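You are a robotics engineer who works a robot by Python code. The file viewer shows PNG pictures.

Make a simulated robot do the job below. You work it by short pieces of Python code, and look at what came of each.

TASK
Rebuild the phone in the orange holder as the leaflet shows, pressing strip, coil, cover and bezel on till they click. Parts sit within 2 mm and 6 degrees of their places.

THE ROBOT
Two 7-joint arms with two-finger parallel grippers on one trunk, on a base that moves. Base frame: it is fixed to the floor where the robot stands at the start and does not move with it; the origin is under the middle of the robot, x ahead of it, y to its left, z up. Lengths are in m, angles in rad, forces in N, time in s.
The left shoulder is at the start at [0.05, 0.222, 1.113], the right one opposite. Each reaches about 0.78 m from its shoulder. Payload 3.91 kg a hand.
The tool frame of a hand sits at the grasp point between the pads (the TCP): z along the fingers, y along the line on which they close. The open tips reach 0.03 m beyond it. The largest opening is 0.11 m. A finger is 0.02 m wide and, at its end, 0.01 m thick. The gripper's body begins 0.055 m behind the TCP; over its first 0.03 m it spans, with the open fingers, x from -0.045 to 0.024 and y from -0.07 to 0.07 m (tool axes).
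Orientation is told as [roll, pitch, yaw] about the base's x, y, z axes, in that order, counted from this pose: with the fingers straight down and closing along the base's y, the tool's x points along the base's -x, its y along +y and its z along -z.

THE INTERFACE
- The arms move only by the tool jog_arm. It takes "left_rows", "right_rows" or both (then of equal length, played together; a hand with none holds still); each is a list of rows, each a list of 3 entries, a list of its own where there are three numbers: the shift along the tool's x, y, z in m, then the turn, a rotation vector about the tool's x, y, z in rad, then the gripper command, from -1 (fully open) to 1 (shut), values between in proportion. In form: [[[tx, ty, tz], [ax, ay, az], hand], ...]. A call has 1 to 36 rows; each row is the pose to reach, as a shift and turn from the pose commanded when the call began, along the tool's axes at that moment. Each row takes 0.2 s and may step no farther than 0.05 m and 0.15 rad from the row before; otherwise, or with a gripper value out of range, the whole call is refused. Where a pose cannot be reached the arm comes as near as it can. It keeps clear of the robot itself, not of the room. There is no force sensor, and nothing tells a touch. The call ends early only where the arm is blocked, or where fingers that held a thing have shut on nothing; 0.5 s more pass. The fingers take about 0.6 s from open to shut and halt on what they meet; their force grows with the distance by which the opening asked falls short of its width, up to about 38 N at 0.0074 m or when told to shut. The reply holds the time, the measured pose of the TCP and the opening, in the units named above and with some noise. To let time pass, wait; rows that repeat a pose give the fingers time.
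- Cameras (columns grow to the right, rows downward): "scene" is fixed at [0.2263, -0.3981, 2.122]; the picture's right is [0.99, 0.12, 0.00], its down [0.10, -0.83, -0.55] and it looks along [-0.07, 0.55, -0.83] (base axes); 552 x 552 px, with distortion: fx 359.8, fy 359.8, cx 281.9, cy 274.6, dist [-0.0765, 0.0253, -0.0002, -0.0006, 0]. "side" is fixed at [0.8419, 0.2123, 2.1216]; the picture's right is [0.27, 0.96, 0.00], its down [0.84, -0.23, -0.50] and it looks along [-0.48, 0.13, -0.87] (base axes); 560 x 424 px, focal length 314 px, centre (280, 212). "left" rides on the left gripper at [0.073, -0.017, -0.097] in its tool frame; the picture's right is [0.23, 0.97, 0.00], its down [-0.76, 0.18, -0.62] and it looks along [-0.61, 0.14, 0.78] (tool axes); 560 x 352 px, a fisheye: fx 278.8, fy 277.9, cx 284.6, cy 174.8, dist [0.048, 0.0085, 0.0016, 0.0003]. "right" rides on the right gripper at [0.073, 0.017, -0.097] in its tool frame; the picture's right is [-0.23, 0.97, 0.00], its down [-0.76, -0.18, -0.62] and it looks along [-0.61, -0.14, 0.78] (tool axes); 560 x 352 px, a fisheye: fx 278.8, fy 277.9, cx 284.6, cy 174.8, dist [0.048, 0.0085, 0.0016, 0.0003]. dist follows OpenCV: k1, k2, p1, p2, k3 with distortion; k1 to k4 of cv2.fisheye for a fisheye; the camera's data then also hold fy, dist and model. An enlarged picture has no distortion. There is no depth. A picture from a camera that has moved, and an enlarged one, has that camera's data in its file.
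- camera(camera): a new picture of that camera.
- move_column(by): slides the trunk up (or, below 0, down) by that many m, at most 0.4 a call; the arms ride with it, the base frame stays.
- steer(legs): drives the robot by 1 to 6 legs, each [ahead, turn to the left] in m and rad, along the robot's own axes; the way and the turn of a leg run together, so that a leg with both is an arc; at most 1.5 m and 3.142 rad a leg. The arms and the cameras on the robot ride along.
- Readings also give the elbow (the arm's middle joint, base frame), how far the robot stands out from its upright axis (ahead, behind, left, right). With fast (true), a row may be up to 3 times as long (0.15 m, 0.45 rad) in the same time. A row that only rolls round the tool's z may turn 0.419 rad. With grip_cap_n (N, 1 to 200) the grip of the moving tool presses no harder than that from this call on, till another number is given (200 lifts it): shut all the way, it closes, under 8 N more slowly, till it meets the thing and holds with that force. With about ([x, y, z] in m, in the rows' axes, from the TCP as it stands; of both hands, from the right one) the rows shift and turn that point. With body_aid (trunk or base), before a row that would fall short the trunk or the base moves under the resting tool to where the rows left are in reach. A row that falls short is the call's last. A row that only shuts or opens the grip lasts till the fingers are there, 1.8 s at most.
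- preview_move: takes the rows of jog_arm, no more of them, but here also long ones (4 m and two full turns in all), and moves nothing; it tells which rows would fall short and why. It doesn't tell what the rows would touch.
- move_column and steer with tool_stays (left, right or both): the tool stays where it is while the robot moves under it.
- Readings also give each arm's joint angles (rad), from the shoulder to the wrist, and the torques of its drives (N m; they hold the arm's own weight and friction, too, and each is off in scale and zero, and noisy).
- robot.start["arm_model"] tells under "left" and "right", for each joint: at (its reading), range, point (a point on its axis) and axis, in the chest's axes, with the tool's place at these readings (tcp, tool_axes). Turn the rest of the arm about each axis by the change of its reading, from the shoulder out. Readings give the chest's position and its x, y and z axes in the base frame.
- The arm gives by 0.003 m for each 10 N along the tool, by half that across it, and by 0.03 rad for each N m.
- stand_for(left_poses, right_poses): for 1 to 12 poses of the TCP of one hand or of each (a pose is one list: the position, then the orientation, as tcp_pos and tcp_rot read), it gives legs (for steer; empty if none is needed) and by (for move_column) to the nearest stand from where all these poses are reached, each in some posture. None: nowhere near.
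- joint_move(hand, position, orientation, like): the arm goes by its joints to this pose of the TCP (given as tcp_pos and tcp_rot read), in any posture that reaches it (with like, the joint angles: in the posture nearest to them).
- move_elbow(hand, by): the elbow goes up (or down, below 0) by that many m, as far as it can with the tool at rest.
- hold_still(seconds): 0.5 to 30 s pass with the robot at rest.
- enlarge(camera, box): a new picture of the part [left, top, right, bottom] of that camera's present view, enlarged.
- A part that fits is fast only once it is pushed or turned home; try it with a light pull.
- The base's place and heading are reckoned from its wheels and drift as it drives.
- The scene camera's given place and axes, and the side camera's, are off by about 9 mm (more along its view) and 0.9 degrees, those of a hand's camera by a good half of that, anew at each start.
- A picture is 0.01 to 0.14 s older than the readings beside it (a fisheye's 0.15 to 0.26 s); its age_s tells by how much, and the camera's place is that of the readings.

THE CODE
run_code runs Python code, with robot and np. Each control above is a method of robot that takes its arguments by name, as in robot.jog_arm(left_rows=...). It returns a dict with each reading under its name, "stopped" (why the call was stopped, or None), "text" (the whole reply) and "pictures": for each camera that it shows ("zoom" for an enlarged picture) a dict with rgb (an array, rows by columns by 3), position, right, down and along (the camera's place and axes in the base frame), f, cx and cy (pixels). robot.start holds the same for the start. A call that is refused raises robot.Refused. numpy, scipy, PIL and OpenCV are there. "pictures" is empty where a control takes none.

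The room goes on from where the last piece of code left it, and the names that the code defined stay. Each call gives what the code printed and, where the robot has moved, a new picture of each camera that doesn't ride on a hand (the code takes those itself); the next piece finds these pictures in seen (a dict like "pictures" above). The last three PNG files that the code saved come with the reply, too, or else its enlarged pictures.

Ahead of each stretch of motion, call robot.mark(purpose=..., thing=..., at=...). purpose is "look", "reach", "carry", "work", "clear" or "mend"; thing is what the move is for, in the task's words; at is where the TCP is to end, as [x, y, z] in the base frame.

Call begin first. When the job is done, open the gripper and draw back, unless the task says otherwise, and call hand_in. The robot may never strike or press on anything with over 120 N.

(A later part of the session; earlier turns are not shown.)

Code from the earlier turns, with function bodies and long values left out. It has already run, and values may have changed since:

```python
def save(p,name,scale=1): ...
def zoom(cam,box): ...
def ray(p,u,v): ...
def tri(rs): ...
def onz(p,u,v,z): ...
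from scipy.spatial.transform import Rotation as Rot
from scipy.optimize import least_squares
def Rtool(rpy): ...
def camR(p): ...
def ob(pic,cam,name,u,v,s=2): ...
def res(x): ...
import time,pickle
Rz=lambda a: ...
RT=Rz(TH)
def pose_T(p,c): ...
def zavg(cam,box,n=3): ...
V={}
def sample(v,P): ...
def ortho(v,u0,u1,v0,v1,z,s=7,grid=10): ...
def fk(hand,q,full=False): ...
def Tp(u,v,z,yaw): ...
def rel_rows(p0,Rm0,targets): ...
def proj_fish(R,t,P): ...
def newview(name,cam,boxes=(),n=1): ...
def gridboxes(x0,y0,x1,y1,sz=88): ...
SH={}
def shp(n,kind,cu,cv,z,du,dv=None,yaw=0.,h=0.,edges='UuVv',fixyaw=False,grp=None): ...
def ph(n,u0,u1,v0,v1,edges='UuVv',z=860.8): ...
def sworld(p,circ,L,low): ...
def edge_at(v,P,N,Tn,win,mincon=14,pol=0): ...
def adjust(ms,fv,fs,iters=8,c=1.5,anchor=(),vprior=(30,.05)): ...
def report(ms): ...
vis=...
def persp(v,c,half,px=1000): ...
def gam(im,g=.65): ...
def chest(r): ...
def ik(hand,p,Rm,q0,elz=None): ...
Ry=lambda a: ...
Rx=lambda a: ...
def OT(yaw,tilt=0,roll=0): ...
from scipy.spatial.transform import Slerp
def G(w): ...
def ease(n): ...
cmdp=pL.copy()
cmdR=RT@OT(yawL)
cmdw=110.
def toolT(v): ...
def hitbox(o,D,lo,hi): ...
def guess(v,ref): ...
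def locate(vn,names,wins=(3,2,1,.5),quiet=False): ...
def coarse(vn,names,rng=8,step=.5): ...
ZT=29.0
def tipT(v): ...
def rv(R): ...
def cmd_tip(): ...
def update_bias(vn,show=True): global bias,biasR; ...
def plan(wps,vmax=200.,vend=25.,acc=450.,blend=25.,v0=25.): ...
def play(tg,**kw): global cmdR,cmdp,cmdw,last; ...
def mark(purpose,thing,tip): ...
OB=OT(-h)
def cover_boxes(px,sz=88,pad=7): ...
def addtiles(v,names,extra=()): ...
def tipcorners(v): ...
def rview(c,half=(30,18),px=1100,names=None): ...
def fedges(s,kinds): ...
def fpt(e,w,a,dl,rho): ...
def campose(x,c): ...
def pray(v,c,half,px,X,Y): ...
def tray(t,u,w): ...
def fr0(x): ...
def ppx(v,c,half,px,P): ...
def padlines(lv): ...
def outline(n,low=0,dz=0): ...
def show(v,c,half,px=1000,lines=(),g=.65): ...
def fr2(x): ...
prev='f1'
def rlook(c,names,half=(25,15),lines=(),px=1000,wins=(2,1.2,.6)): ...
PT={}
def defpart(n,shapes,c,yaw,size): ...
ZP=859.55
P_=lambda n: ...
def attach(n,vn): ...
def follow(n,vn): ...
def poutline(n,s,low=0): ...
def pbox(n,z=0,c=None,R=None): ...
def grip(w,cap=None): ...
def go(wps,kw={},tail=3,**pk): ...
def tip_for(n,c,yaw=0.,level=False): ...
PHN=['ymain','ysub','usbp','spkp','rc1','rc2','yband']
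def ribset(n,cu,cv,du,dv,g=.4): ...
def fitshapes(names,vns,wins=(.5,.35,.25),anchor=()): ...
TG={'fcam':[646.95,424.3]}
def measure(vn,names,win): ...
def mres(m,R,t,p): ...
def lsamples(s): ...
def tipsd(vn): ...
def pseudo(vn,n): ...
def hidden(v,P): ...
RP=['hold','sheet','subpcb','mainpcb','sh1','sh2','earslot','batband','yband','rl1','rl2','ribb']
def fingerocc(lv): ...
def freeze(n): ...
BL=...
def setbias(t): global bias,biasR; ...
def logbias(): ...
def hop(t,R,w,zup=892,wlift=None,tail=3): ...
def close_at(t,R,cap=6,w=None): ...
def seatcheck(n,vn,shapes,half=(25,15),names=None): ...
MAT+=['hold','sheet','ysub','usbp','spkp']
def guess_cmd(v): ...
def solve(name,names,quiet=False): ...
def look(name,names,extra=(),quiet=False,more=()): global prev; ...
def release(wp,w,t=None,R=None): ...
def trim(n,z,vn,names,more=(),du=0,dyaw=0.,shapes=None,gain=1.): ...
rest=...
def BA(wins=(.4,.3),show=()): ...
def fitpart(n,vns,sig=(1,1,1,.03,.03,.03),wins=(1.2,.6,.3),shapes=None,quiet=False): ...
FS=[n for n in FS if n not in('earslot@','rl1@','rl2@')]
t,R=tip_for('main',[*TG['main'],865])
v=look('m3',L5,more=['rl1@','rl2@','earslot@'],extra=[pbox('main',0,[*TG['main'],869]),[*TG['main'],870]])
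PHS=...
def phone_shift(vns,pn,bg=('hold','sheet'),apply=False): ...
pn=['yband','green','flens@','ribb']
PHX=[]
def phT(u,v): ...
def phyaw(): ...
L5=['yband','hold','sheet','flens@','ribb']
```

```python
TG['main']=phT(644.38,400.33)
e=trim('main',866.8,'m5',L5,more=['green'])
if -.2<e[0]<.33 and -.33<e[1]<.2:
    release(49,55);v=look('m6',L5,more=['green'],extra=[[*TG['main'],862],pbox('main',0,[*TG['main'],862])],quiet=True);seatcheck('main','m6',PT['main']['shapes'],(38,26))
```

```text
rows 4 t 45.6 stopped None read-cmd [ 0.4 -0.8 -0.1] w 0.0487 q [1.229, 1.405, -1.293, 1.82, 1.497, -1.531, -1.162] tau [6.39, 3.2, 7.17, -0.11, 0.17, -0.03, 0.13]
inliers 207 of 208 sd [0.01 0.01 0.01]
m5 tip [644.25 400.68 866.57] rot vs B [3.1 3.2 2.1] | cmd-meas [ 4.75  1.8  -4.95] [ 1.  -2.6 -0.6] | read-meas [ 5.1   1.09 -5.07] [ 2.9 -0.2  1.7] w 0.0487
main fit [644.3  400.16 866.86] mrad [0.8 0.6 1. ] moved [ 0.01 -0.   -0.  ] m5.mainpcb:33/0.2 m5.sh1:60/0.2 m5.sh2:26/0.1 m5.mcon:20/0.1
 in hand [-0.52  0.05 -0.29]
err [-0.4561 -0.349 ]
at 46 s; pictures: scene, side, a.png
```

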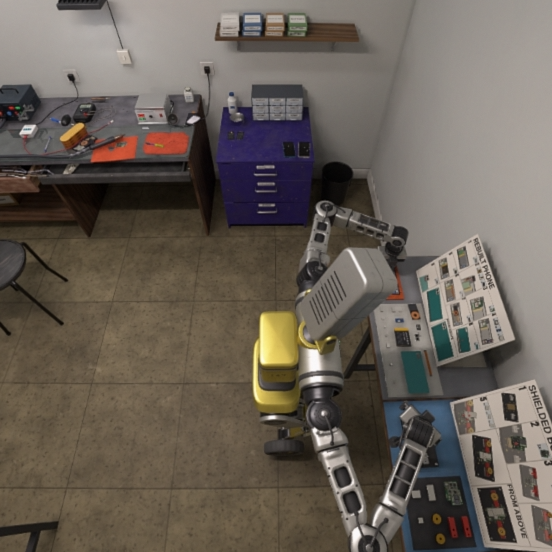

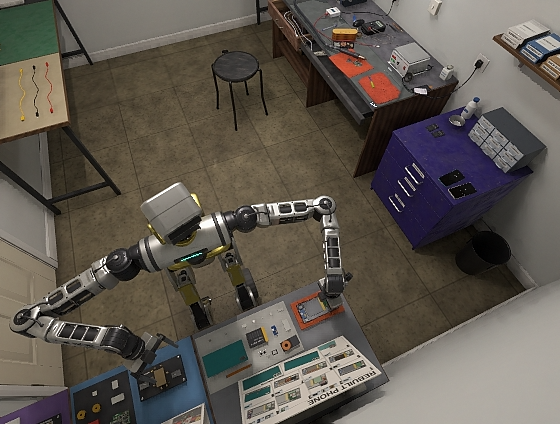

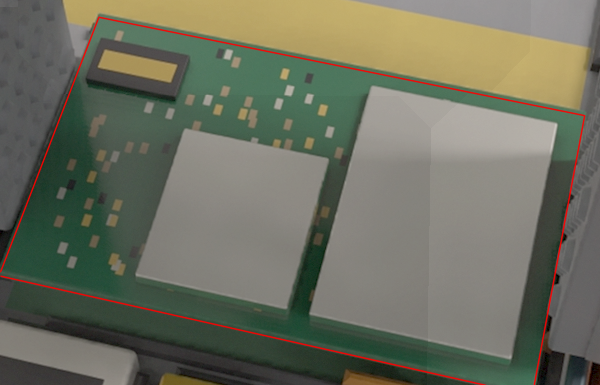

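```python
e=trim('main',866.6,'m6',L5,more=['green'],gain=np.array([.46,.2]))
if -.25<e[0]<.5 and -.45<e[1]<.25:
    release(49,55);v=look('m7',L5,more=['green'],extra=[[*TG['main'],862],pbox('main',0,[*TG['main'],862])],quiet=True);seatcheck('main','m7',PT['main']['shapes'],(38,26))
```

```text
rows 4 t 46.5 stopped None read-cmd [ 0.3 -0.8 -0. ] w 0.0487 q [1.229, 1.405, -1.293, 1.82, 1.497, -1.531, -1.162] tau [6.42, 3.09, 7.18, -0.31, 0.11, -0.06, 0.11]
inliers 207 of 208 sd [0.01 0.01 0.01]
m6 tip [644.23 400.67 866.56] rot vs B [3.  3.8 2.2] | cmd-meas [ 4.98  1.88 -4.91] [ 1.1 -3.3 -0.7] | read-meas [ 5.23  1.09 -4.96] [ 3.  -0.8  1.6] w 0.0487
main fit [644.28 400.14 866.84] mrad [0.6 1.7 0.8] moved [ 0. -0. -0.] m6.mainpcb:33/0.3 m6.sh1:60/0.2 m6.sh2:26/0.1 m6.mcon:20/0.1
 in hand [-0.52  0.05 -0.29]
err [-0.4773 -0.3627]
at 47 s; pictures: scene, side, a.png
```

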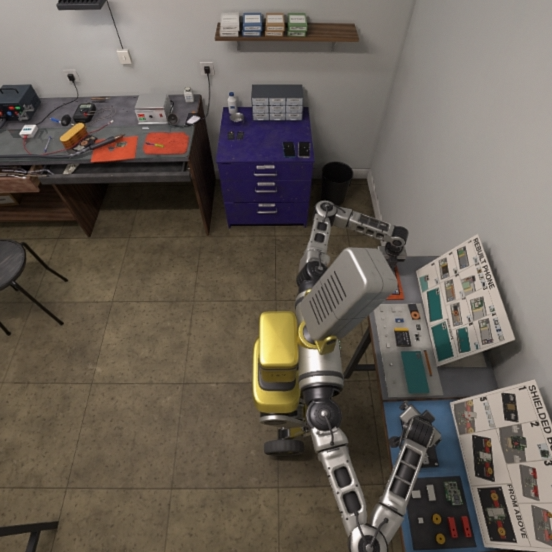

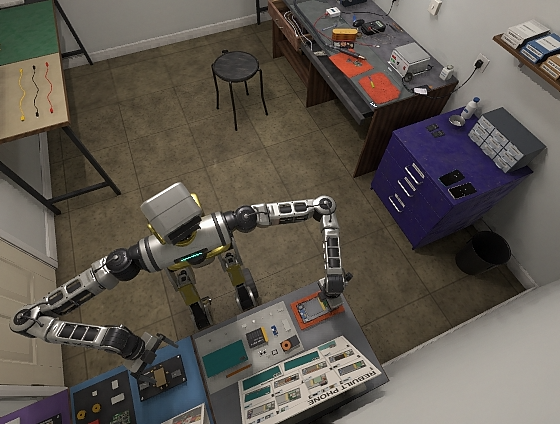

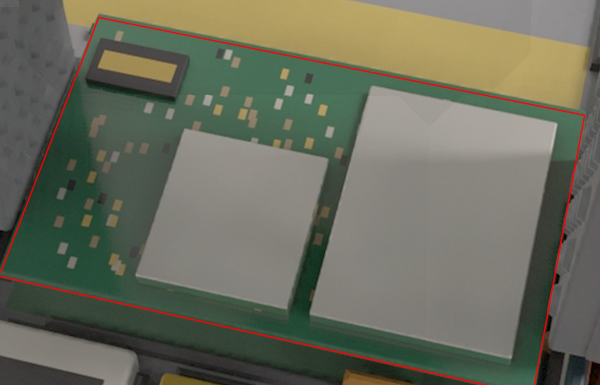

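```python
e=trim('main',866.65,'m7',L5,more=['green'],gain=np.array([.56,1.0]))
if -.25<e[0]<.55 and -.5<e[1]<.3:
    release(49,55);v=look('m8',L5,more=['green'],extra=[[*TG['main'],862],pbox('main',0,[*TG['main'],862])],quiet=True);seatcheck('main','m8',PT['main']['shapes'],(38,26))
```

```text
rows 4 t 47.4 stopped None read-cmd [ 0.3  0.1 -0.4] w 0.0487 q [1.229, 1.403, -1.293, 1.813, 1.497, -1.532, -1.166] tau [6.68, 3.22, 7.41, -0.05, 0.12, -0.02, 0.12]
inliers 203 of 205 sd [0.01 0.01 0.01]
m7 tip [645.28 401.6  866.56] rot vs B [3.7 3.4 1.5] | cmd-meas [ 4.2   1.31 -4.82] [ 0.3 -2.8  0. ] | read-meas [ 4.44  1.44 -5.26] [ 2.3 -0.4  2.3] w 0.0487
main fit [645.34 401.08 866.85] mrad [-0.1 -0.3  1.4] moved [0.01 0.01 0.  ] m7.mainpcb:33/0.2 m7.sh1:60/0.3 m7.sh2:26/0.2 m7.mcon:20/0.1
 in hand [-0.52  0.06 -0.29]
err [0.5823 0.5768]
at 47 s; pictures: scene, side, a.png
```

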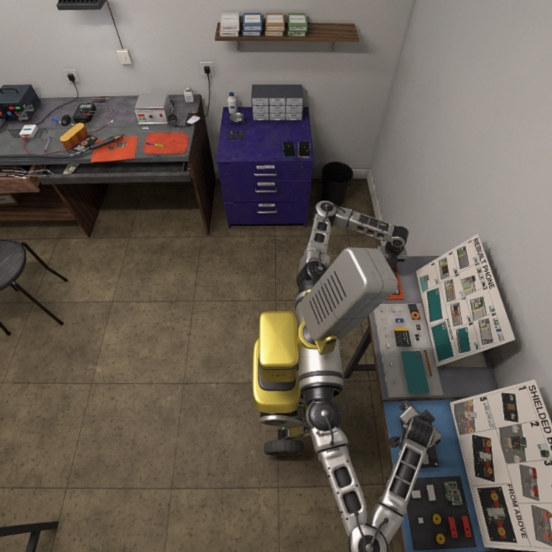

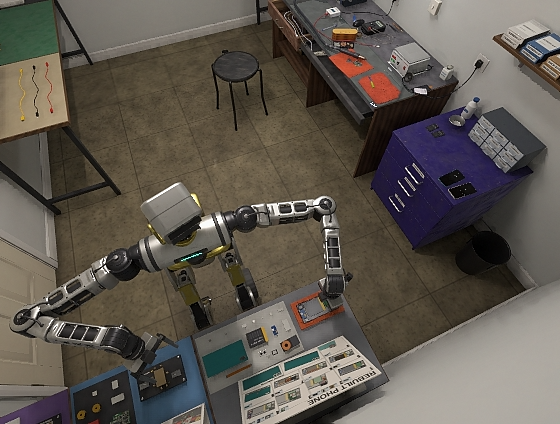

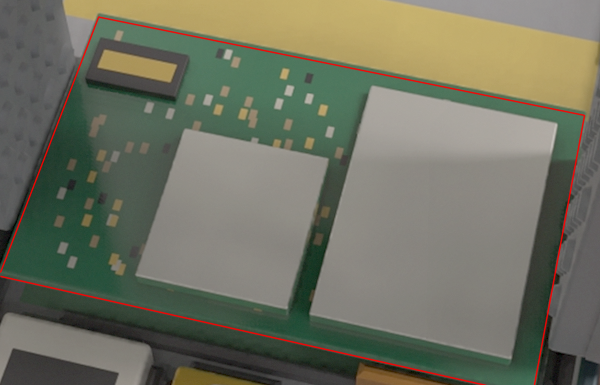

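```python
def jac(vn):
    rd=V[vn]['read'];q=np.array(rd['left_joint angles']);p,R,pts,ax=fk('left',q,True);p=p+R[:,2]*ZT/1000;cR=RT.T@chest(rd)[1]
    return np.vstack([cR@np.cross(ax,p-pts).T,cR@ax.T])
def nudge(n,d,vn,names,more=(),rows=1,shapes=None,dyaw=0):
    tg=[(cmdp+RT@np.array(d)/1000*(i+1)/rows,Rz(dyaw*(i+1)/rows)@cmdR,cmdw) for i in range(rows)];p0=tipT(V[prev])[0];play(tg+[tg[-1]]*3);time.sleep(.8)
    v=look(vn,names,more=more,quiet=True);follow(n,vn);J=jac(vn)[:2][:,[1,3]]
    print('joint cmd',np.linalg.solve(J,d[:2]).round(2),'got',np.linalg.solve(J,(tipT(v)[0]-p0)[:2]).round(2))
    fitpart(n,[vn],sig=(.5,.5,.02,.01,.003,.02),shapes=shapes);attach(n,vn);e=PT[n]['c'][:2]-TG[n][:2];print('err',e)
    save(show(v,PT[n]['c'],(28,18),500,[pbox(n)],.55),'a.png');return e
print(jac('m7').round(3))
e=nudge('main',[-.25,-.08,.3],'m8',L5,more=['green'])
if -.25<e[0]<.55 and -.5<e[1]<.3:
    release(49,55);v=look('m9',L5,more=['green'],extra=[[*TG['main'],862],pbox('main',0,[*TG['main'],862])],quiet=True);seatcheck('main','m9',PT['main']['shapes'],(38,26))
```

```text
[[ 0.251 -0.188  0.237 -0.081 -0.085  0.202 -0.   ]
 [ 0.001  0.402 -0.02  -0.287 -0.202 -0.085 -0.   ]
 [ 0.338  0.066  0.302  0.019 -0.001 -0.001 -0.   ]
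 [ 0.005  0.335 -0.153 -0.067 -0.921 -0.389  0.003]
 [-1.     0.002 -0.987 -0.046  0.388 -0.921 -0.007]
 [ 0.     0.942  0.056 -0.997  0.044 -0.005  1.   ]]
rows 4 t 48.3 stopped None read-cmd [-0.6 -0.9  0.1] w 0.0487 q [1.23, 1.407, -1.292, 1.819, 1.499, -1.534, -1.164] tau [6.6, 3.35, 7.33, -0.15, 0.18, -0.05, 0.06]
inliers 207 of 209 sd [0.01 0.01 0.01]
m8 tip [644.28 401.61 867.57] rot vs B [3.  3.8 2.3] | cmd-meas [ 4.95  1.22 -5.53] [ 1.  -3.3 -0.8] | read-meas [ 4.29  0.36 -5.46] [ 3.  -0.8  1.4] w 0.0487
joint cmd [0.75 1.33] got [3.32 4.6 ]
main fit [644.33 401.1  867.85] mrad [0.5 1.7 1. ] moved [-0.01  0.   -0.  ] m8.mainpcb:33/0.3 m8.sh1:60/0.2 m8.sh2:26/0.1 m8.mcon:20/0.1
 in hand [-0.51  0.05 -0.29]
err [-0.4267  0.592 ]
at 48 s; pictures: scene, side, a.png
```

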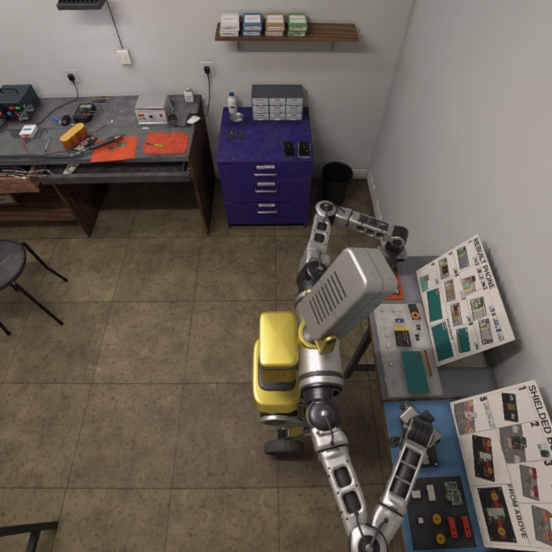

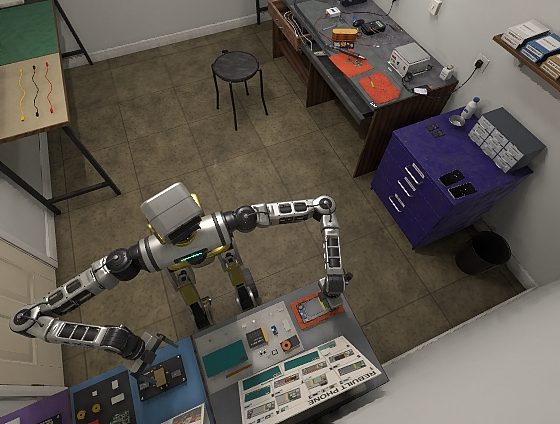

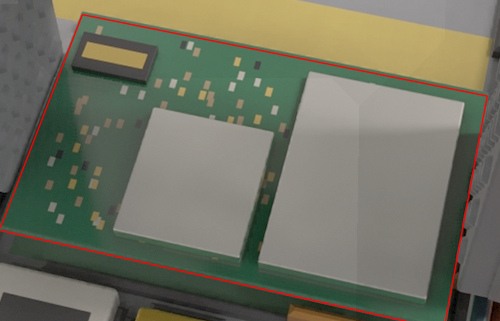

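```python
QA=np.radians(.5)
def lattice(d,k): return (cmdp+RT@np.array(d,float)/1000, RT@Rot.from_rotvec(np.array(k)*QA).as_matrix()@RT.T@cmdR, cmdw)
def step(n,d,k,vn,names,more=(),shapes=None,sig=(.5,.5,.02,.01,.003,.02)):
    p1,R1,w=lattice(d,k);nr=max(1,int(np.ceil(np.linalg.norm(d)/3.5)));sl=Slerp([0,1],Rot.from_matrix([cmdR,R1]))
    tg=[(cmdp+(p1-cmdp)*(i+1)/nr,sl((i+1)/nr).as_matrix(),w) for i in range(nr)];play(tg+[tg[-1]]*3);time.sleep(.8)
    v=look(vn,names,more=more,quiet=True,extra=[pbox(n)+d]);follow(n,vn)
    fitpart(n,[vn],sig=sig,shapes=shapes);attach(n,vn);e=PT[n]['c'][:2]-TG[n][:2];print('err',e)
    save(show(v,PT[n]['c'],(28,18),500,[pbox(n)],.55),'a.png');return e
e=step('main',[0,-1,0],[1,-2,0],'m9',L5,more=['green'])
if abs(e).max()<.3:
    release(49,55);v=look('m10',L5,more=['green'],extra=[[*TG['main'],862],pbox('main',0,[*TG['main'],862])],quiet=True);seatcheck('main','m10',PT['main']['shapes'],(38,26))
```

```text
rows 4 t 49.2 stopped None read-cmd [ 0.5  0.1 -0.2] w 0.0487 q [1.227, 1.412, -1.292, 1.836, 1.484, -1.52, -1.152] tau [6.19, 3.17, 7.52, -0.31, 0.2, -0.03, 0.11]
inliers 203 of 205 sd [0.01 0.01 0.01]
m9 tip [645.37 400.81 867.55] rot vs B [ 12.2 -14.2   2.5] | cmd-meas [ 4.36  1.28 -5.5 ] [ 0.5 -2.7 -1. ] | read-meas [ 4.87  1.58 -5.74] [ 5.8 -1.8  2.1] w 0.0487
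main fit [645.4  400.31 867.83] mrad [  6.7 -15.8   1.1] moved [-0.02  0.02 -0.  ] m9.mainpcb:33/0.1 m9.sh1:60/0.2 m9.sh2:26/0.2 m9.mcon:20/0.1
 in hand [-0.49  0.04 -0.29]
err [ 0.6444 -0.1956]
at 49 s; pictures: scene, side, a.png
```

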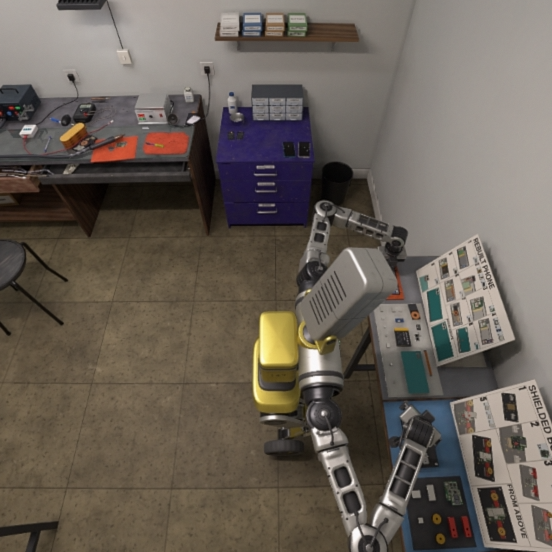

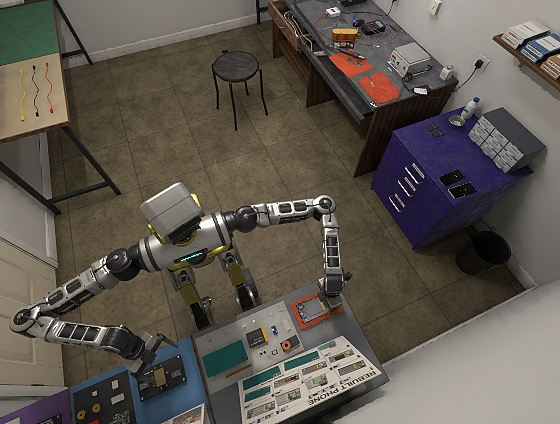

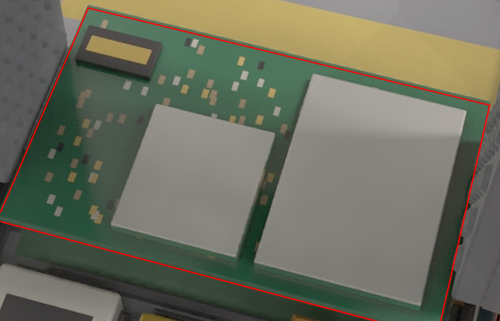

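```python
e=step('main',[-1,0,0],[0,0,0],'m10',L5,more=['green'])
if abs(e).max()<.47:
    release(49,55);v=look('m11',L5,more=['green'],extra=[[*TG['main'],862],pbox('main',0,[*TG['main'],862])],quiet=True);seatcheck('main','m11',PT['main']['shapes'],(38,26))
```

```text
rows 4 t 50.1 stopped None read-cmd [ 1.6  0.2 -0.3] w 0.0487 q [1.225, 1.415, -1.292, 1.84, 1.484, -1.518, -1.152] tau [6.23, 3.07, 7.62, -0.34, 0.11, 0.01, 0.12]
inliers 200 of 205 sd [0.01 0.01 0.01]
m10 tip [644.25 400.67 867.48] rot vs B [ 11.8 -13.2   2.2] | cmd-meas [ 4.48  1.41 -5.44] [ 0.9 -3.7 -0.7] | read-meas [ 6.04  1.79 -5.77] [ 6.2 -0.8  2.5] w 0.0487
main fit [644.3  400.17 867.76] mrad [  5.8 -13.5   0.9] moved [ 0.01 -0.01 -0.  ] m10.mainpcb:33/0.2 m10.sh1:60/0.3 m10.sh2:26/0.3 m10.mcon:20/0.1
 in hand [-0.5   0.05 -0.28]
err [-0.4607 -0.3356]
rows 3 t 50.9 stopped None read-cmd [ 1.7  0.3 -0.4] w 0.0549 q [1.225, 1.415, -1.292, 1.84, 1.484, -1.518, -1.152] tau [6.44, 3.15, 7.5, -0.24, 0.11, 0.02, 0.09]
inliers 219 of 224 sd [0.01 0.01 0.01]
m11 tip [644.19 400.8  867.48] rot vs B [ 11.6 -13.9   2.1] | cmd-meas [ 4.54  1.29 -5.43] [ 1.2 -3.  -0.6] | read-meas [ 6.12  1.77 -5.87] [ 6.4 -0.1  2.6] w 0.0549
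r hold:35/0.2 sheet:70/0.0 subpcb:20/0.1 batband:13/0.1 yband:67/0.1 ribb:56/0.2
main fit [644.74 400.56 860.83] mrad [-1.1  6.2  3.2] moved [-0.02  0.05  0.03] m11.mainpcb:66/0.6 m11.sh1:60/0.2 m11.sh2:26/0.4 m11.mcon:20/0.1 r.mainpcb:34/0.4 r.sh1:37/0.2 r.sh2:26/0.4 r.mcon:20/0.3
off [-0.02  0.05]
at 51 s; pictures: scene, side, a.png
```

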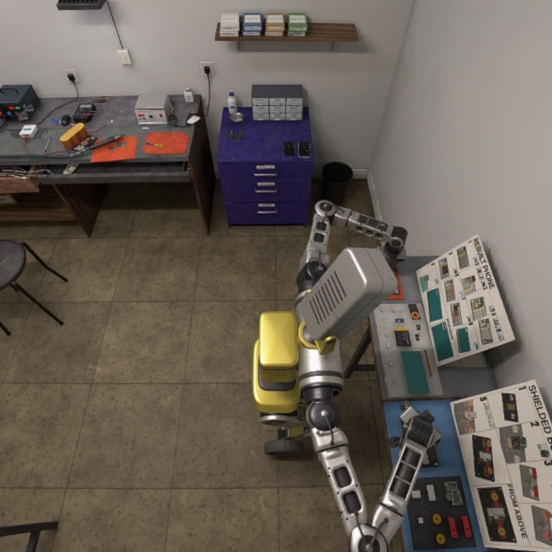

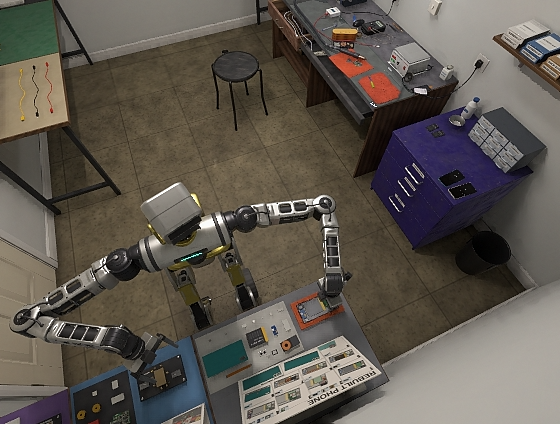

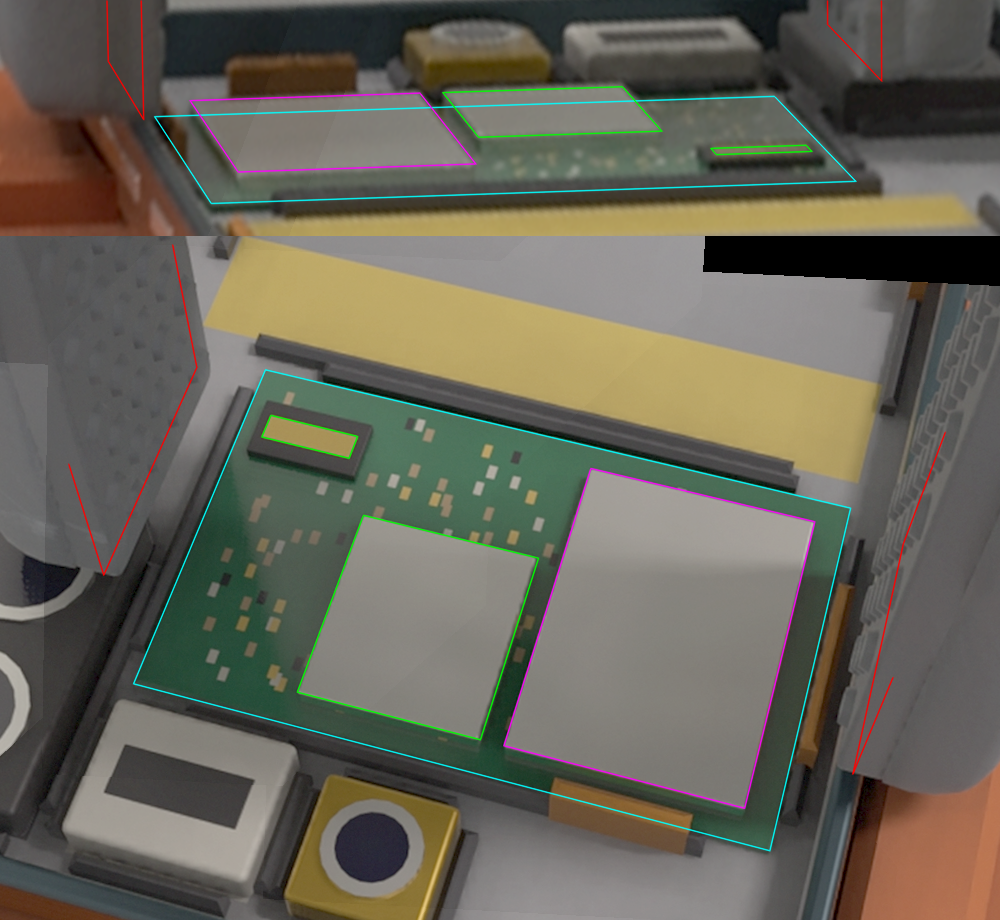

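```python
freeze('main');freeze('ear');freeze('rcam');PHS+=['mainpcb@','sh1@','sh2@','mcon@','earslot@','rl1@','rl2@']
for nm,a in dict(rs=(627.87,294.3,15.96,20.94),rb=(655.72,292.32,33.9,16.95),rv_=(681.2,294.85,9.97,9.97)).items():
    nn=ribset(nm,*a,.3);fitshapes(nn,['left1','left2'],anchor=[(n,j) for n in nn for j in(2,6)])
print(P_('spkw'),P_('spkbox'))
ZM=852.75
defpart('spk',['spkw','spkbox'],[*P_('spkw')[:2],ZM],P_('spkw')[5],[15.96,20.94,4.1])
tg_=np.array([*P_('spkw')[:2],855.0]);Rg=Rz(P_('spkw')[5])@OB
mark('reach','loudspeaker',tg_);hop(tg_,Rg,24,zup=895)
MAT=['subpcb','scon','batband','batbox','coilo','coili','spkw','bz1','bz2','cover','stripo','vib']
v=look('s1',MAT,more=['spkbox']);logbias()
save(show(v,[738,135,856],(28,20),900,padlines(v)+[outline('spkw')]),'a.png')
```

```text
rsU [636.776 294.198 862.15    1.274  17.348  -0.      1.3  ] 38/0.1 37/0.0
rsu [619.07  294.241 862.15    2.009  17.301  -0.      1.3  ] 38/0.6 38/0.2
rsV [627.89  305.571 862.15   13.302   1.337  -0.      1.3  ] 32/0.1 32/0.1
rsv [627.909 282.836 862.15   13.334   1.259   0.      1.3  ] 32/0.1 32/0.1
rbU [673.573 292.246 862.15    1.186  14.165   0.      1.3  ] 32/0.2 32/0.1
rbu [638.007 292.241 862.15    1.277  14.178   0.      1.3  ] 32/0.1 32/0.1
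rbV [655.778 301.626 862.15   27.654   1.32    0.      1.3  ] 56/0.1 56/0.1
rbv [655.799 282.893 862.15   27.703   1.316  -0.      1.3  ] 56/0.1 56/0.1
rv_U [686.797 294.739 862.15    0.969   8.59   -0.      1.3  ] 22/0.1 22/0.1
rv_u [675.325 294.765 862.15    1.28    8.544  -0.      1.3  ] 22/0.2 22/0.1
rv_V [681.189 300.652 862.15    8.557   1.321  -0.      1.3  ] 22/0.2 22/0.1
rv_v [681.19  288.933 862.15    8.563   1.448   0.      1.3  ] 22/0.1 22/0.1
[738.2153 135.7181 857.083   11.1126  14.0446  -0.0423   0.    ] [738.1887 135.7561 856.6238  15.8019  20.6457  -0.042    3.7143]
rows 15 t 54.0 stopped None read-cmd [1.1 0.9 0.4] w 0.0245 q [1.33, 0.606, -1.377, 1.587, 1.372, -1.632, -0.656] tau [11.38, 0.83, 7.29, 0.54, 0.17, -0.03, 0.07]
s1 subpcb:38/2.3 scon:20/0.6 batband:24/0.0 batbox:52/0.6 coilo:48/1.0 coili:48/0.2 spkw:44/0.1 vib:28/0.1
inliers 230 of 302 sd [0.01 0.02 0.03]
s1 tip [737.56 136.27 854.6 ] rot vs B [  3.7   3.7 -42.1] | cmd-meas [ 5.97  0.27 -5.51] [-2.  -2.   2.2] | read-meas [ 7.08  1.3  -5.1 ] [ 1.3 -1.9  3.9] w 0.0245
at 54 s; pictures: scene, side, a.png
```

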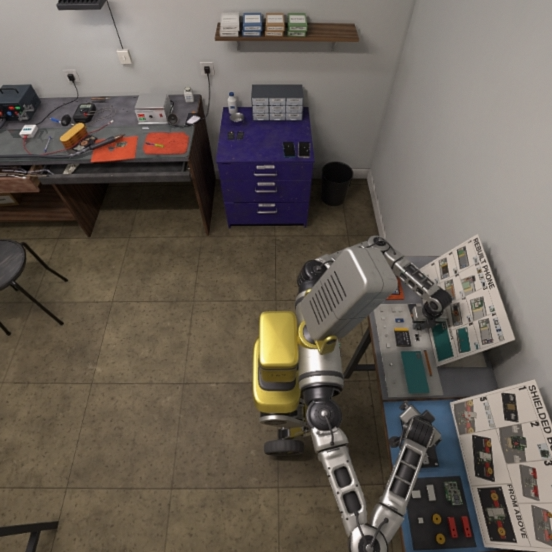

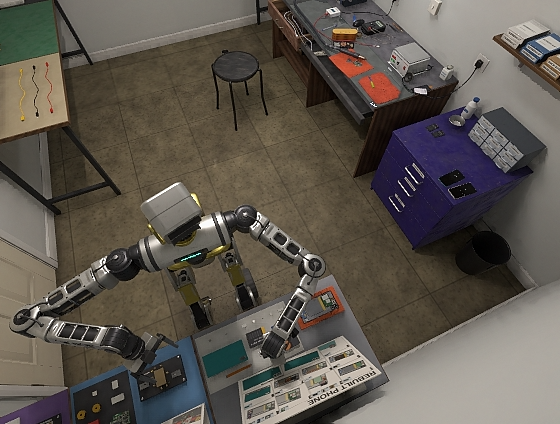

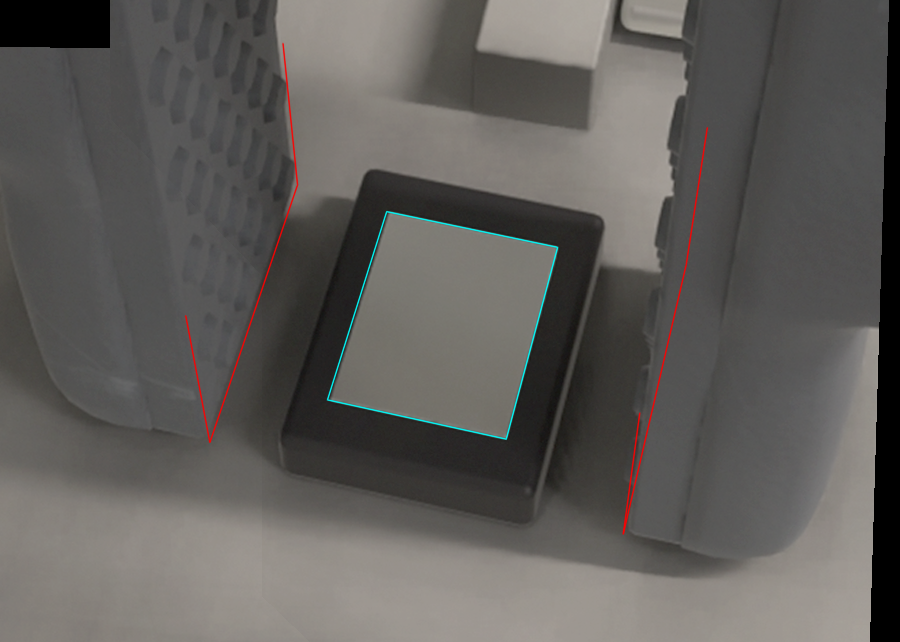

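```python
grip(0,6)
MAT.remove('spkw')
# keep the unshifted phone for the old views, so that the whole model can still be adjusted
x_=PHX[0];PC=np.array([652.8,356.6,0])
for n in [n for n in PHS if n in FS]:
    SH[n+'#']=dict(SH[n]);q=SH[n]['p'].copy();q[:3]=Rz(-x_[2]/1000)@(q[:3]-PC-[x_[0],x_[1],0])+PC;q[5]-=x_[2]/1000;SH[n+'#']['p']=q
ren=lambda L:[n+'#' if n+'#' in SH else n for n in L]
for k in vis: vis[k]=ren(vis[k])
FS=ren(FS);ANCH=[('ymain#',0),('ymain#',1),('ymain#',2),('cover',1),('green#',2)]
vis['s1']=MAT+['spkw','coilbox'];BA((.4,.3),show=('s1',))
for n in ['subpcb','scon','spkw','batband','batbox','vib','coilo']: print(n,SH[n]['p'].round(3))
update_bias('s1')
v=look('s2',MAT,more=['spkbox'])
defpart('spk',['spkw'],[*P_('spkw')[:2],ZM],P_('spkw')[5],[15.96,20.94,4.1])
fitpart('spk',['s2'],sig=(.7,.5,.02,.003,.003,.02));attach('spk','s2')
save(show(v,[738,135,856],(25,18),800,padlines(v)+[poutline('spk','spkw'),pbox('spk')]),'a.png')
```

```text
rows 1 t 55.6 stopped None read-cmd [1.  0.9 0.5] w 0.0154 q [1.33, 0.606, -1.377, 1.588, 1.372, -1.632, -0.656] tau [11.89, 0.07, 7.48, 0.42, 0.17, -0.02, 0.08]
s1 subpcb:33/0.0 scon:20/0.2 batband:23/0.0 batbox:55/0.3 coilo:48/0.3 coili:48/0.2 vib:28/0.1 spkw:44/0.1 coilbox:49/0.2
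subpcb [666.504 165.345 860.26   34.109  16.906  -0.      0.   ]
scon [673.638 169.822 861.452   7.338   2.151  -0.004   0.   ]
spkw [738.226 135.759 857.011  11.106  14.041  -0.043   0.   ]
batband [665.21  125.457 863.544  54.77   10.377  -0.03    0.   ]
batbox [664.042  94.007 863.214  55.523  73.429  -0.03    2.967]
vib [604.846 103.848 862.953   9.935   9.8     0.      3.284]
coilo [733.558 184.809 861.858  32.405  32.4    -0.      0.   ]
s1 tip [737.58 136.38 854.63] rot vs B [  5.3   2.8 -41.5] | cmd-meas [ 5.96  0.16 -5.55] [-3.6 -1.   1.6] | read-meas [ 7.07  1.18 -5.13] [-0.3 -0.9  3.3] w 0.0245
s2 subpcb:33/0.2 scon:20/0.3 batband:24/0.1 batbox:55/0.3 coilo:48/0.4 coili:48/0.3 vib:29/0.2
inliers 236 of 257 sd [0.01 0.01 0.03]
s2 tip [737.42 136.44 854.78] rot vs B [  5.1   2.  -41.8] | cmd-meas [ 6.11  0.1  -5.69] [-3.4 -0.2  1.9] | read-meas [ 7.13  1.14 -5.18] [-0.1 -0.1  3.6] w 0.0154
spk fit [737.38 135.71 852.75] mrad [ -0.8   2.  -45. ] moved [-0.85 -0.05 -0.  ] s2.spkw:37/0.3
 in hand [-0.75 -0.01  2.02]
at 56 s; pictures: scene, side, a.png
```

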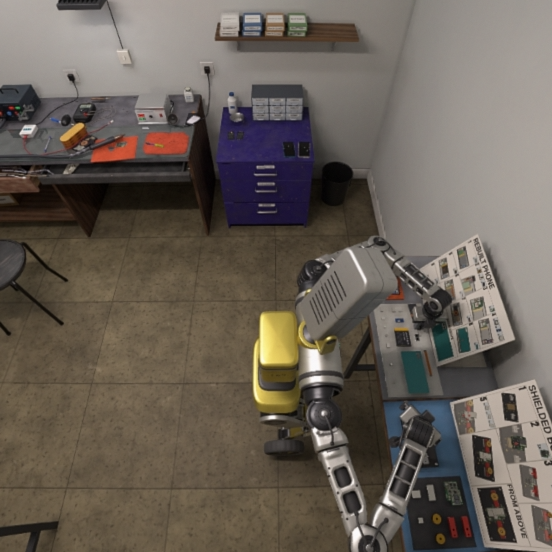

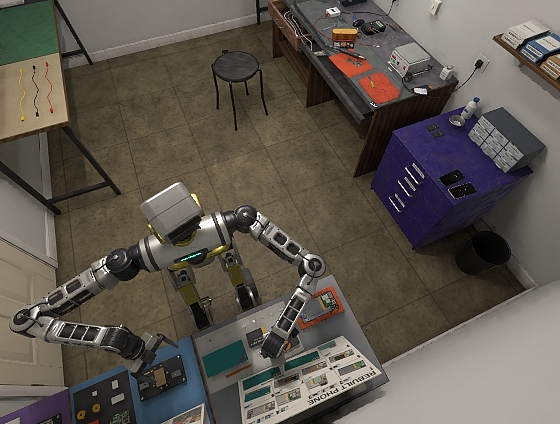

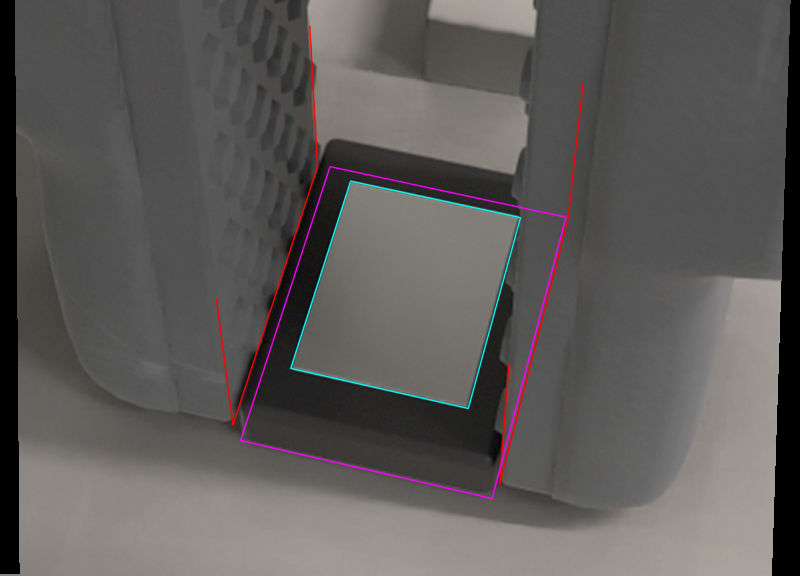

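```python
TG['spk']=phT(627.9,294.21);TG['sub']=phT(655.79,292.25);TG['vib']=phT(681.19,294.77)
def toph(names):
    for n in names:
        q=SH[n]['p'];q[:2]=phT(*q[:2]);q[5]+=phyaw();PHS.append(n)
toph([a+b for a in('rs','rb','rv_') for b in 'UuVv'])
t,R=tip_for('spk',[*TG['spk'],865],phyaw());t[2]=869.2
mark('carry','loudspeaker',t);hop(t,R,0)
L6=['ysub','usbp','spkp','yband','ribb','ribb2','rbV','rbv','rv_V','rsV'];B6=['hold','sheet','coilo','coili']
v=look('s3',L6+B6,extra=[pbox('spk',0,[*TG['spk'],869])]);logbias();follow('spk','s3');phone_shift(['s3'],L6,B6)
RP=['hold','sheet','subpcb','batband','yband','ribb']
rlook([628,294,867],RP,(28,9))
fitpart('spk',['s3','r'],sig=(.5,.5,.15,.01,.005,.02));attach('spk','s3');print('err',PT['spk']['c'][:2]-TG['spk'])
save(np.vstack([show(V['r'],[630,294,867],(30,9),1000,padlines(v)+[poutline('spk','spkw')]),show(v,[635,296,864],(36,22),1000,padlines(v)+[outline('spkp'),pbox('spk')],.55)]),'a.png')
```

```text
rows 13 t 58.3 stopped None read-cmd [-0.2 -0.6 -0.2] w 0.0155 q [1.253, 1.274, -1.318, 2.066, 1.466, -1.569, -0.791] tau [7.19, 2.69, 6.79, -0.2, 0.13, -0.03, 0.13]
s3 ysub:24/0.2 yband:34/0.2 ribb:56/0.1 ribb2:55/0.3 rbV:43/0.1 rbv:8/0.3 rv_V:22/0.1 rsV:22/0.1 hold:65/0.6 sheet:26/0.5
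inliers 350 of 355 sd [0.01 0.01 0.01]
s3 tip [627.93 295.38 868.74] rot vs B [-3.3  1.9 -0.4] | cmd-meas [ 5.17  0.79 -5.36] [ 5.6 -0.7  3. ] | read-meas [ 5.03  0.19 -5.54] [ 4.3 -1.9  4.2] w 0.0155
s3 ysub:24/0.1 spkp:3/3.9 yband:34/0.1 ribb:56/0.1 ribb2:55/0.3 rbV:43/0.1 rbv:8/0.6 rv_V:22/0.1 rsV:29/0.4 hold:65/0.4 sheet:26/0.2
phone shift [ 0.0081 -0.0872  1.5326] [0.0117 0.0281 0.2276]
r hold:39/0.2 sheet:70/0.0 subpcb:21/0.1 batband:13/0.1 yband:28/0.2 ribb:56/0.2
spk fit [627.86 294.77 866.98] mrad [-7.7  6.8 -3.3] moved [-0.06  0.15  0.26] s3.spkw:37/0.3 r.spkw:35/0.1
 in hand [-0.6  -0.06  1.76]
err [-0.15    0.3442]
at 58 s; pictures: scene, side, a.png
```

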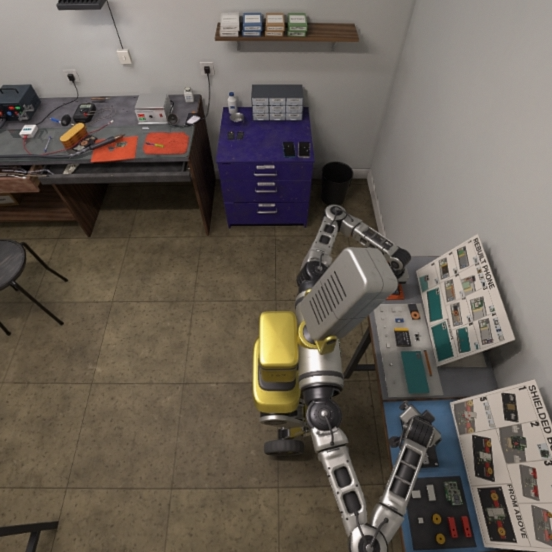

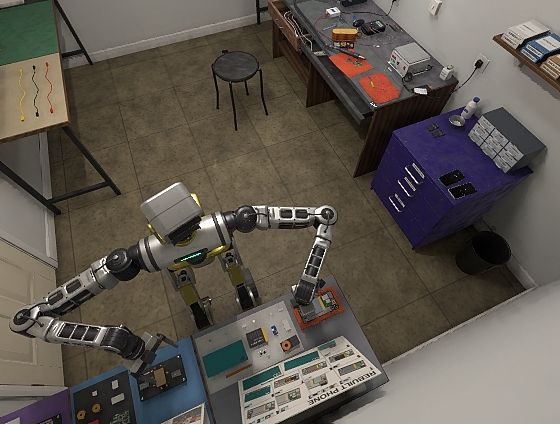

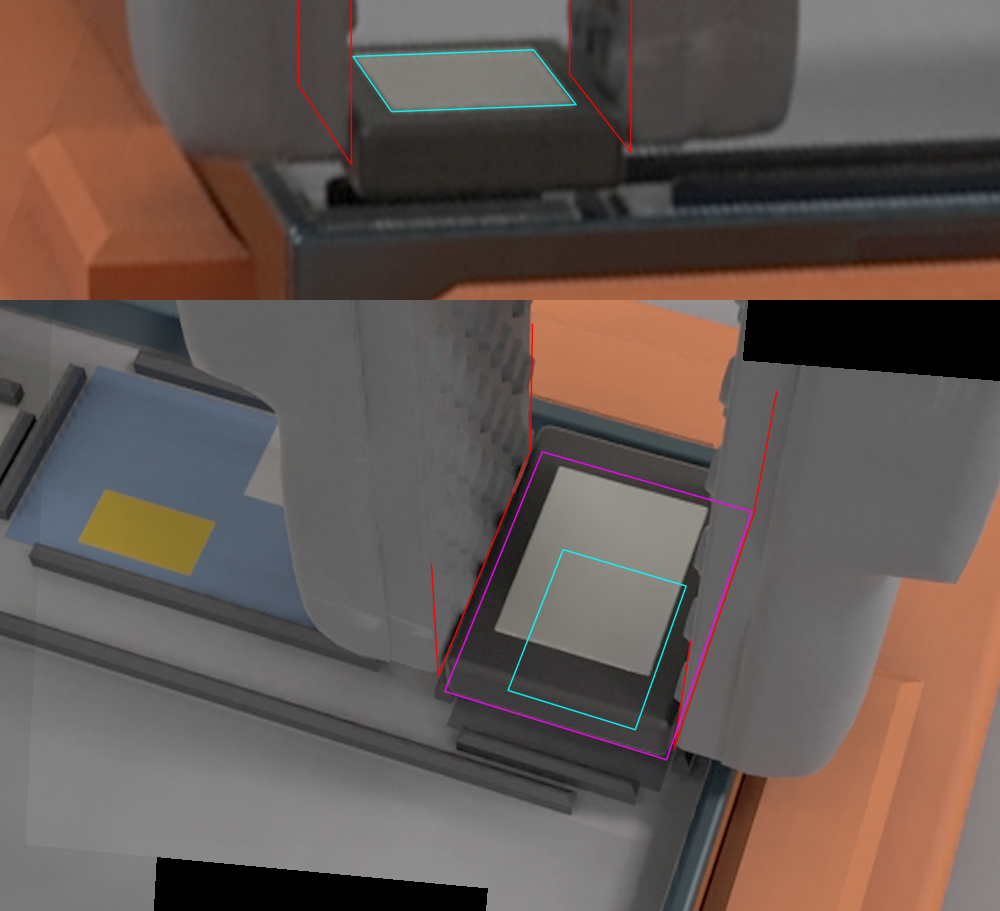

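```python
def setdown(n,ztip,wp,w,k=(0,0,0),d=None):
    e=PT[n]['c'][:2]-TG[n][:2];p=tipT(V[prev])[0]
    if d is None: d=np.r_[-np.round(e),-np.floor(p[2]-ztip)]
    print('step',d,'leaves',e+d[:2],'tip z',p[2]+d[2])
    p1,R1,_=lattice(d,k);nr=max(1,int(np.ceil(np.linalg.norm(d)/2.6)))
    play([(cmdp+(p1-cmdp)*(i+1)/nr,R1,0) for i in range(nr)]+[(p1,R1,x) for x in(wp-.8,wp+2.6,w)],grip_cap_n=3);time.sleep(.8)
setdown('spk',866.55,16,22)
v=look('s4',L6+B6,extra=[pbox('spk',0,[*TG['spk'],864])],quiet=True);seatcheck('spk','s4',['spkw'],(28,20))
```

```text
step [ 0. -0. -2.] leaves [-0.15    0.3442] tip z 866.7377750873533
rows 4 t 59.6 stopped None read-cmd [-0.6  1.3  0. ] w 0.0219 q [1.25, 1.274, -1.319, 2.065, 1.463, -1.564, -0.791] tau [7.09, 2.2, 7.11, 0.07, 0.17, -0.02, 0.07]
inliers 324 of 347 sd [0.01 0.01 0.01]
s4 tip [628.09 295.54 866.91] rot vs B [-3.9  1.9 -0.1] | cmd-meas [ 5.01  0.63 -5.53] [ 6.2 -0.6  2.6] | read-meas [ 4.47  1.85 -5.51] [ 3.  -3.9  3.9] w 0.0219
r hold:39/0.2 sheet:70/0.0 subpcb:21/0.1 batband:13/0.1 yband:30/0.1 ribb:56/0.2
spk fit [627.89 294.72 861.2 ] mrad [ 0.7 21.2 -8.9] moved [-0.12  0.29  0.4 ] s4.spkw:44/0.4 r.spkw:44/0.1
off [-0.12  0.29]
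at 60 s; pictures: scene, side, a.png
```

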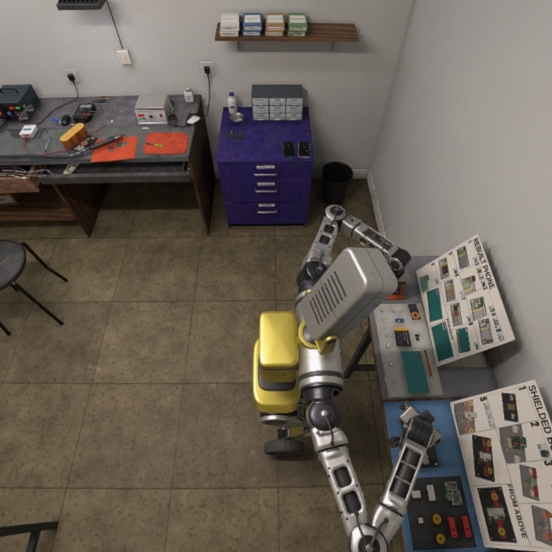

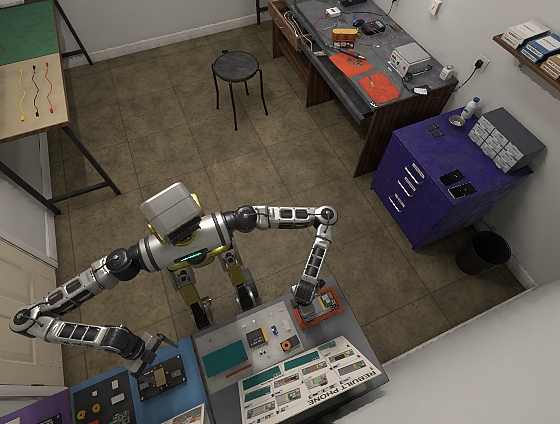

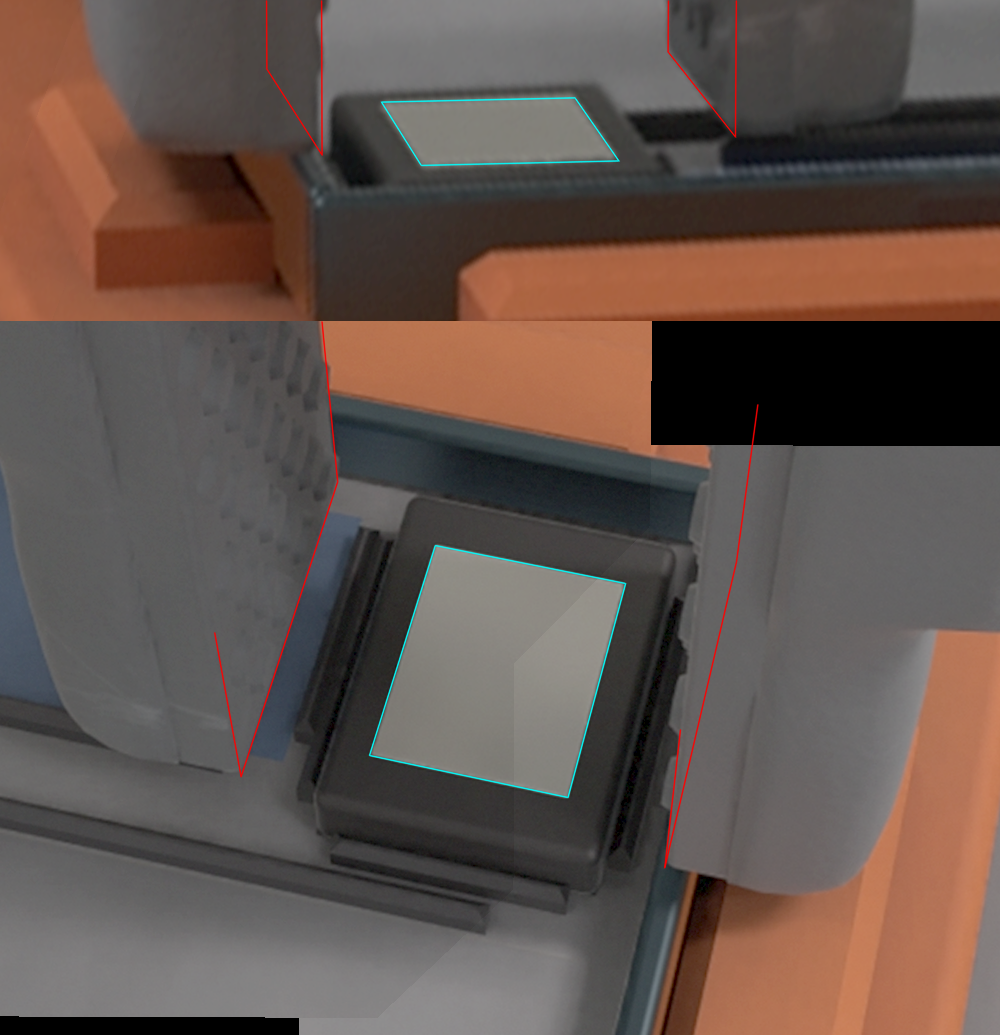

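```python
defpart('sub',['subpcb','scon'],[*P_('subpcb')[:2],ZP],0,[33.9,16.95,.8])
tg_=np.array([666.6,165.33,859.1])
mark('reach','blue board',tg_);hop(tg_,OB,42)
v=look('b1',MAT);logbias()
RN=['batband','batbox','hold','sheet','cover']
save(np.vstack([rlook([666,165,861],RN,(32,9),padlines(v)+[outline('subpcb')]),show(v,[666,165,861],(32,18),1000,padlines(v)+[outline('subpcb')])]),'a.png')
```

```text
rows 12 t 62.1 stopped None read-cmd [ 0.5 -0.4  0.1] w 0.0418 q [1.292, 0.827, -1.367, 1.944, 1.393, -1.637, -0.476] tau [9.79, 0.84, 7.36, 0.59, 0.19, -0.06, 0.1]
b1 subpcb:33/0.1 scon:20/0.1 batband:30/0.2 batbox:28/0.2 coilo:48/0.2 coili:48/0.1 vib:15/0.1
inliers 221 of 222 sd [0.01 0.01 0.02]
b1 tip [665.73 165.31 858.84] rot vs B [-1.6 -0.5  1.3] | cmd-meas [ 6.3   0.76 -5.65] [3.  1.9 1.4] | read-meas [ 6.87  0.36 -5.54] [ 3.6 -1.5  4.5] w 0.0418
r batband:13/0.9 batbox:37/0.2 hold:22/0.2 sheet:76/0.1 cover:17/0.2
at 62 s; pictures: scene, side, a.png
```

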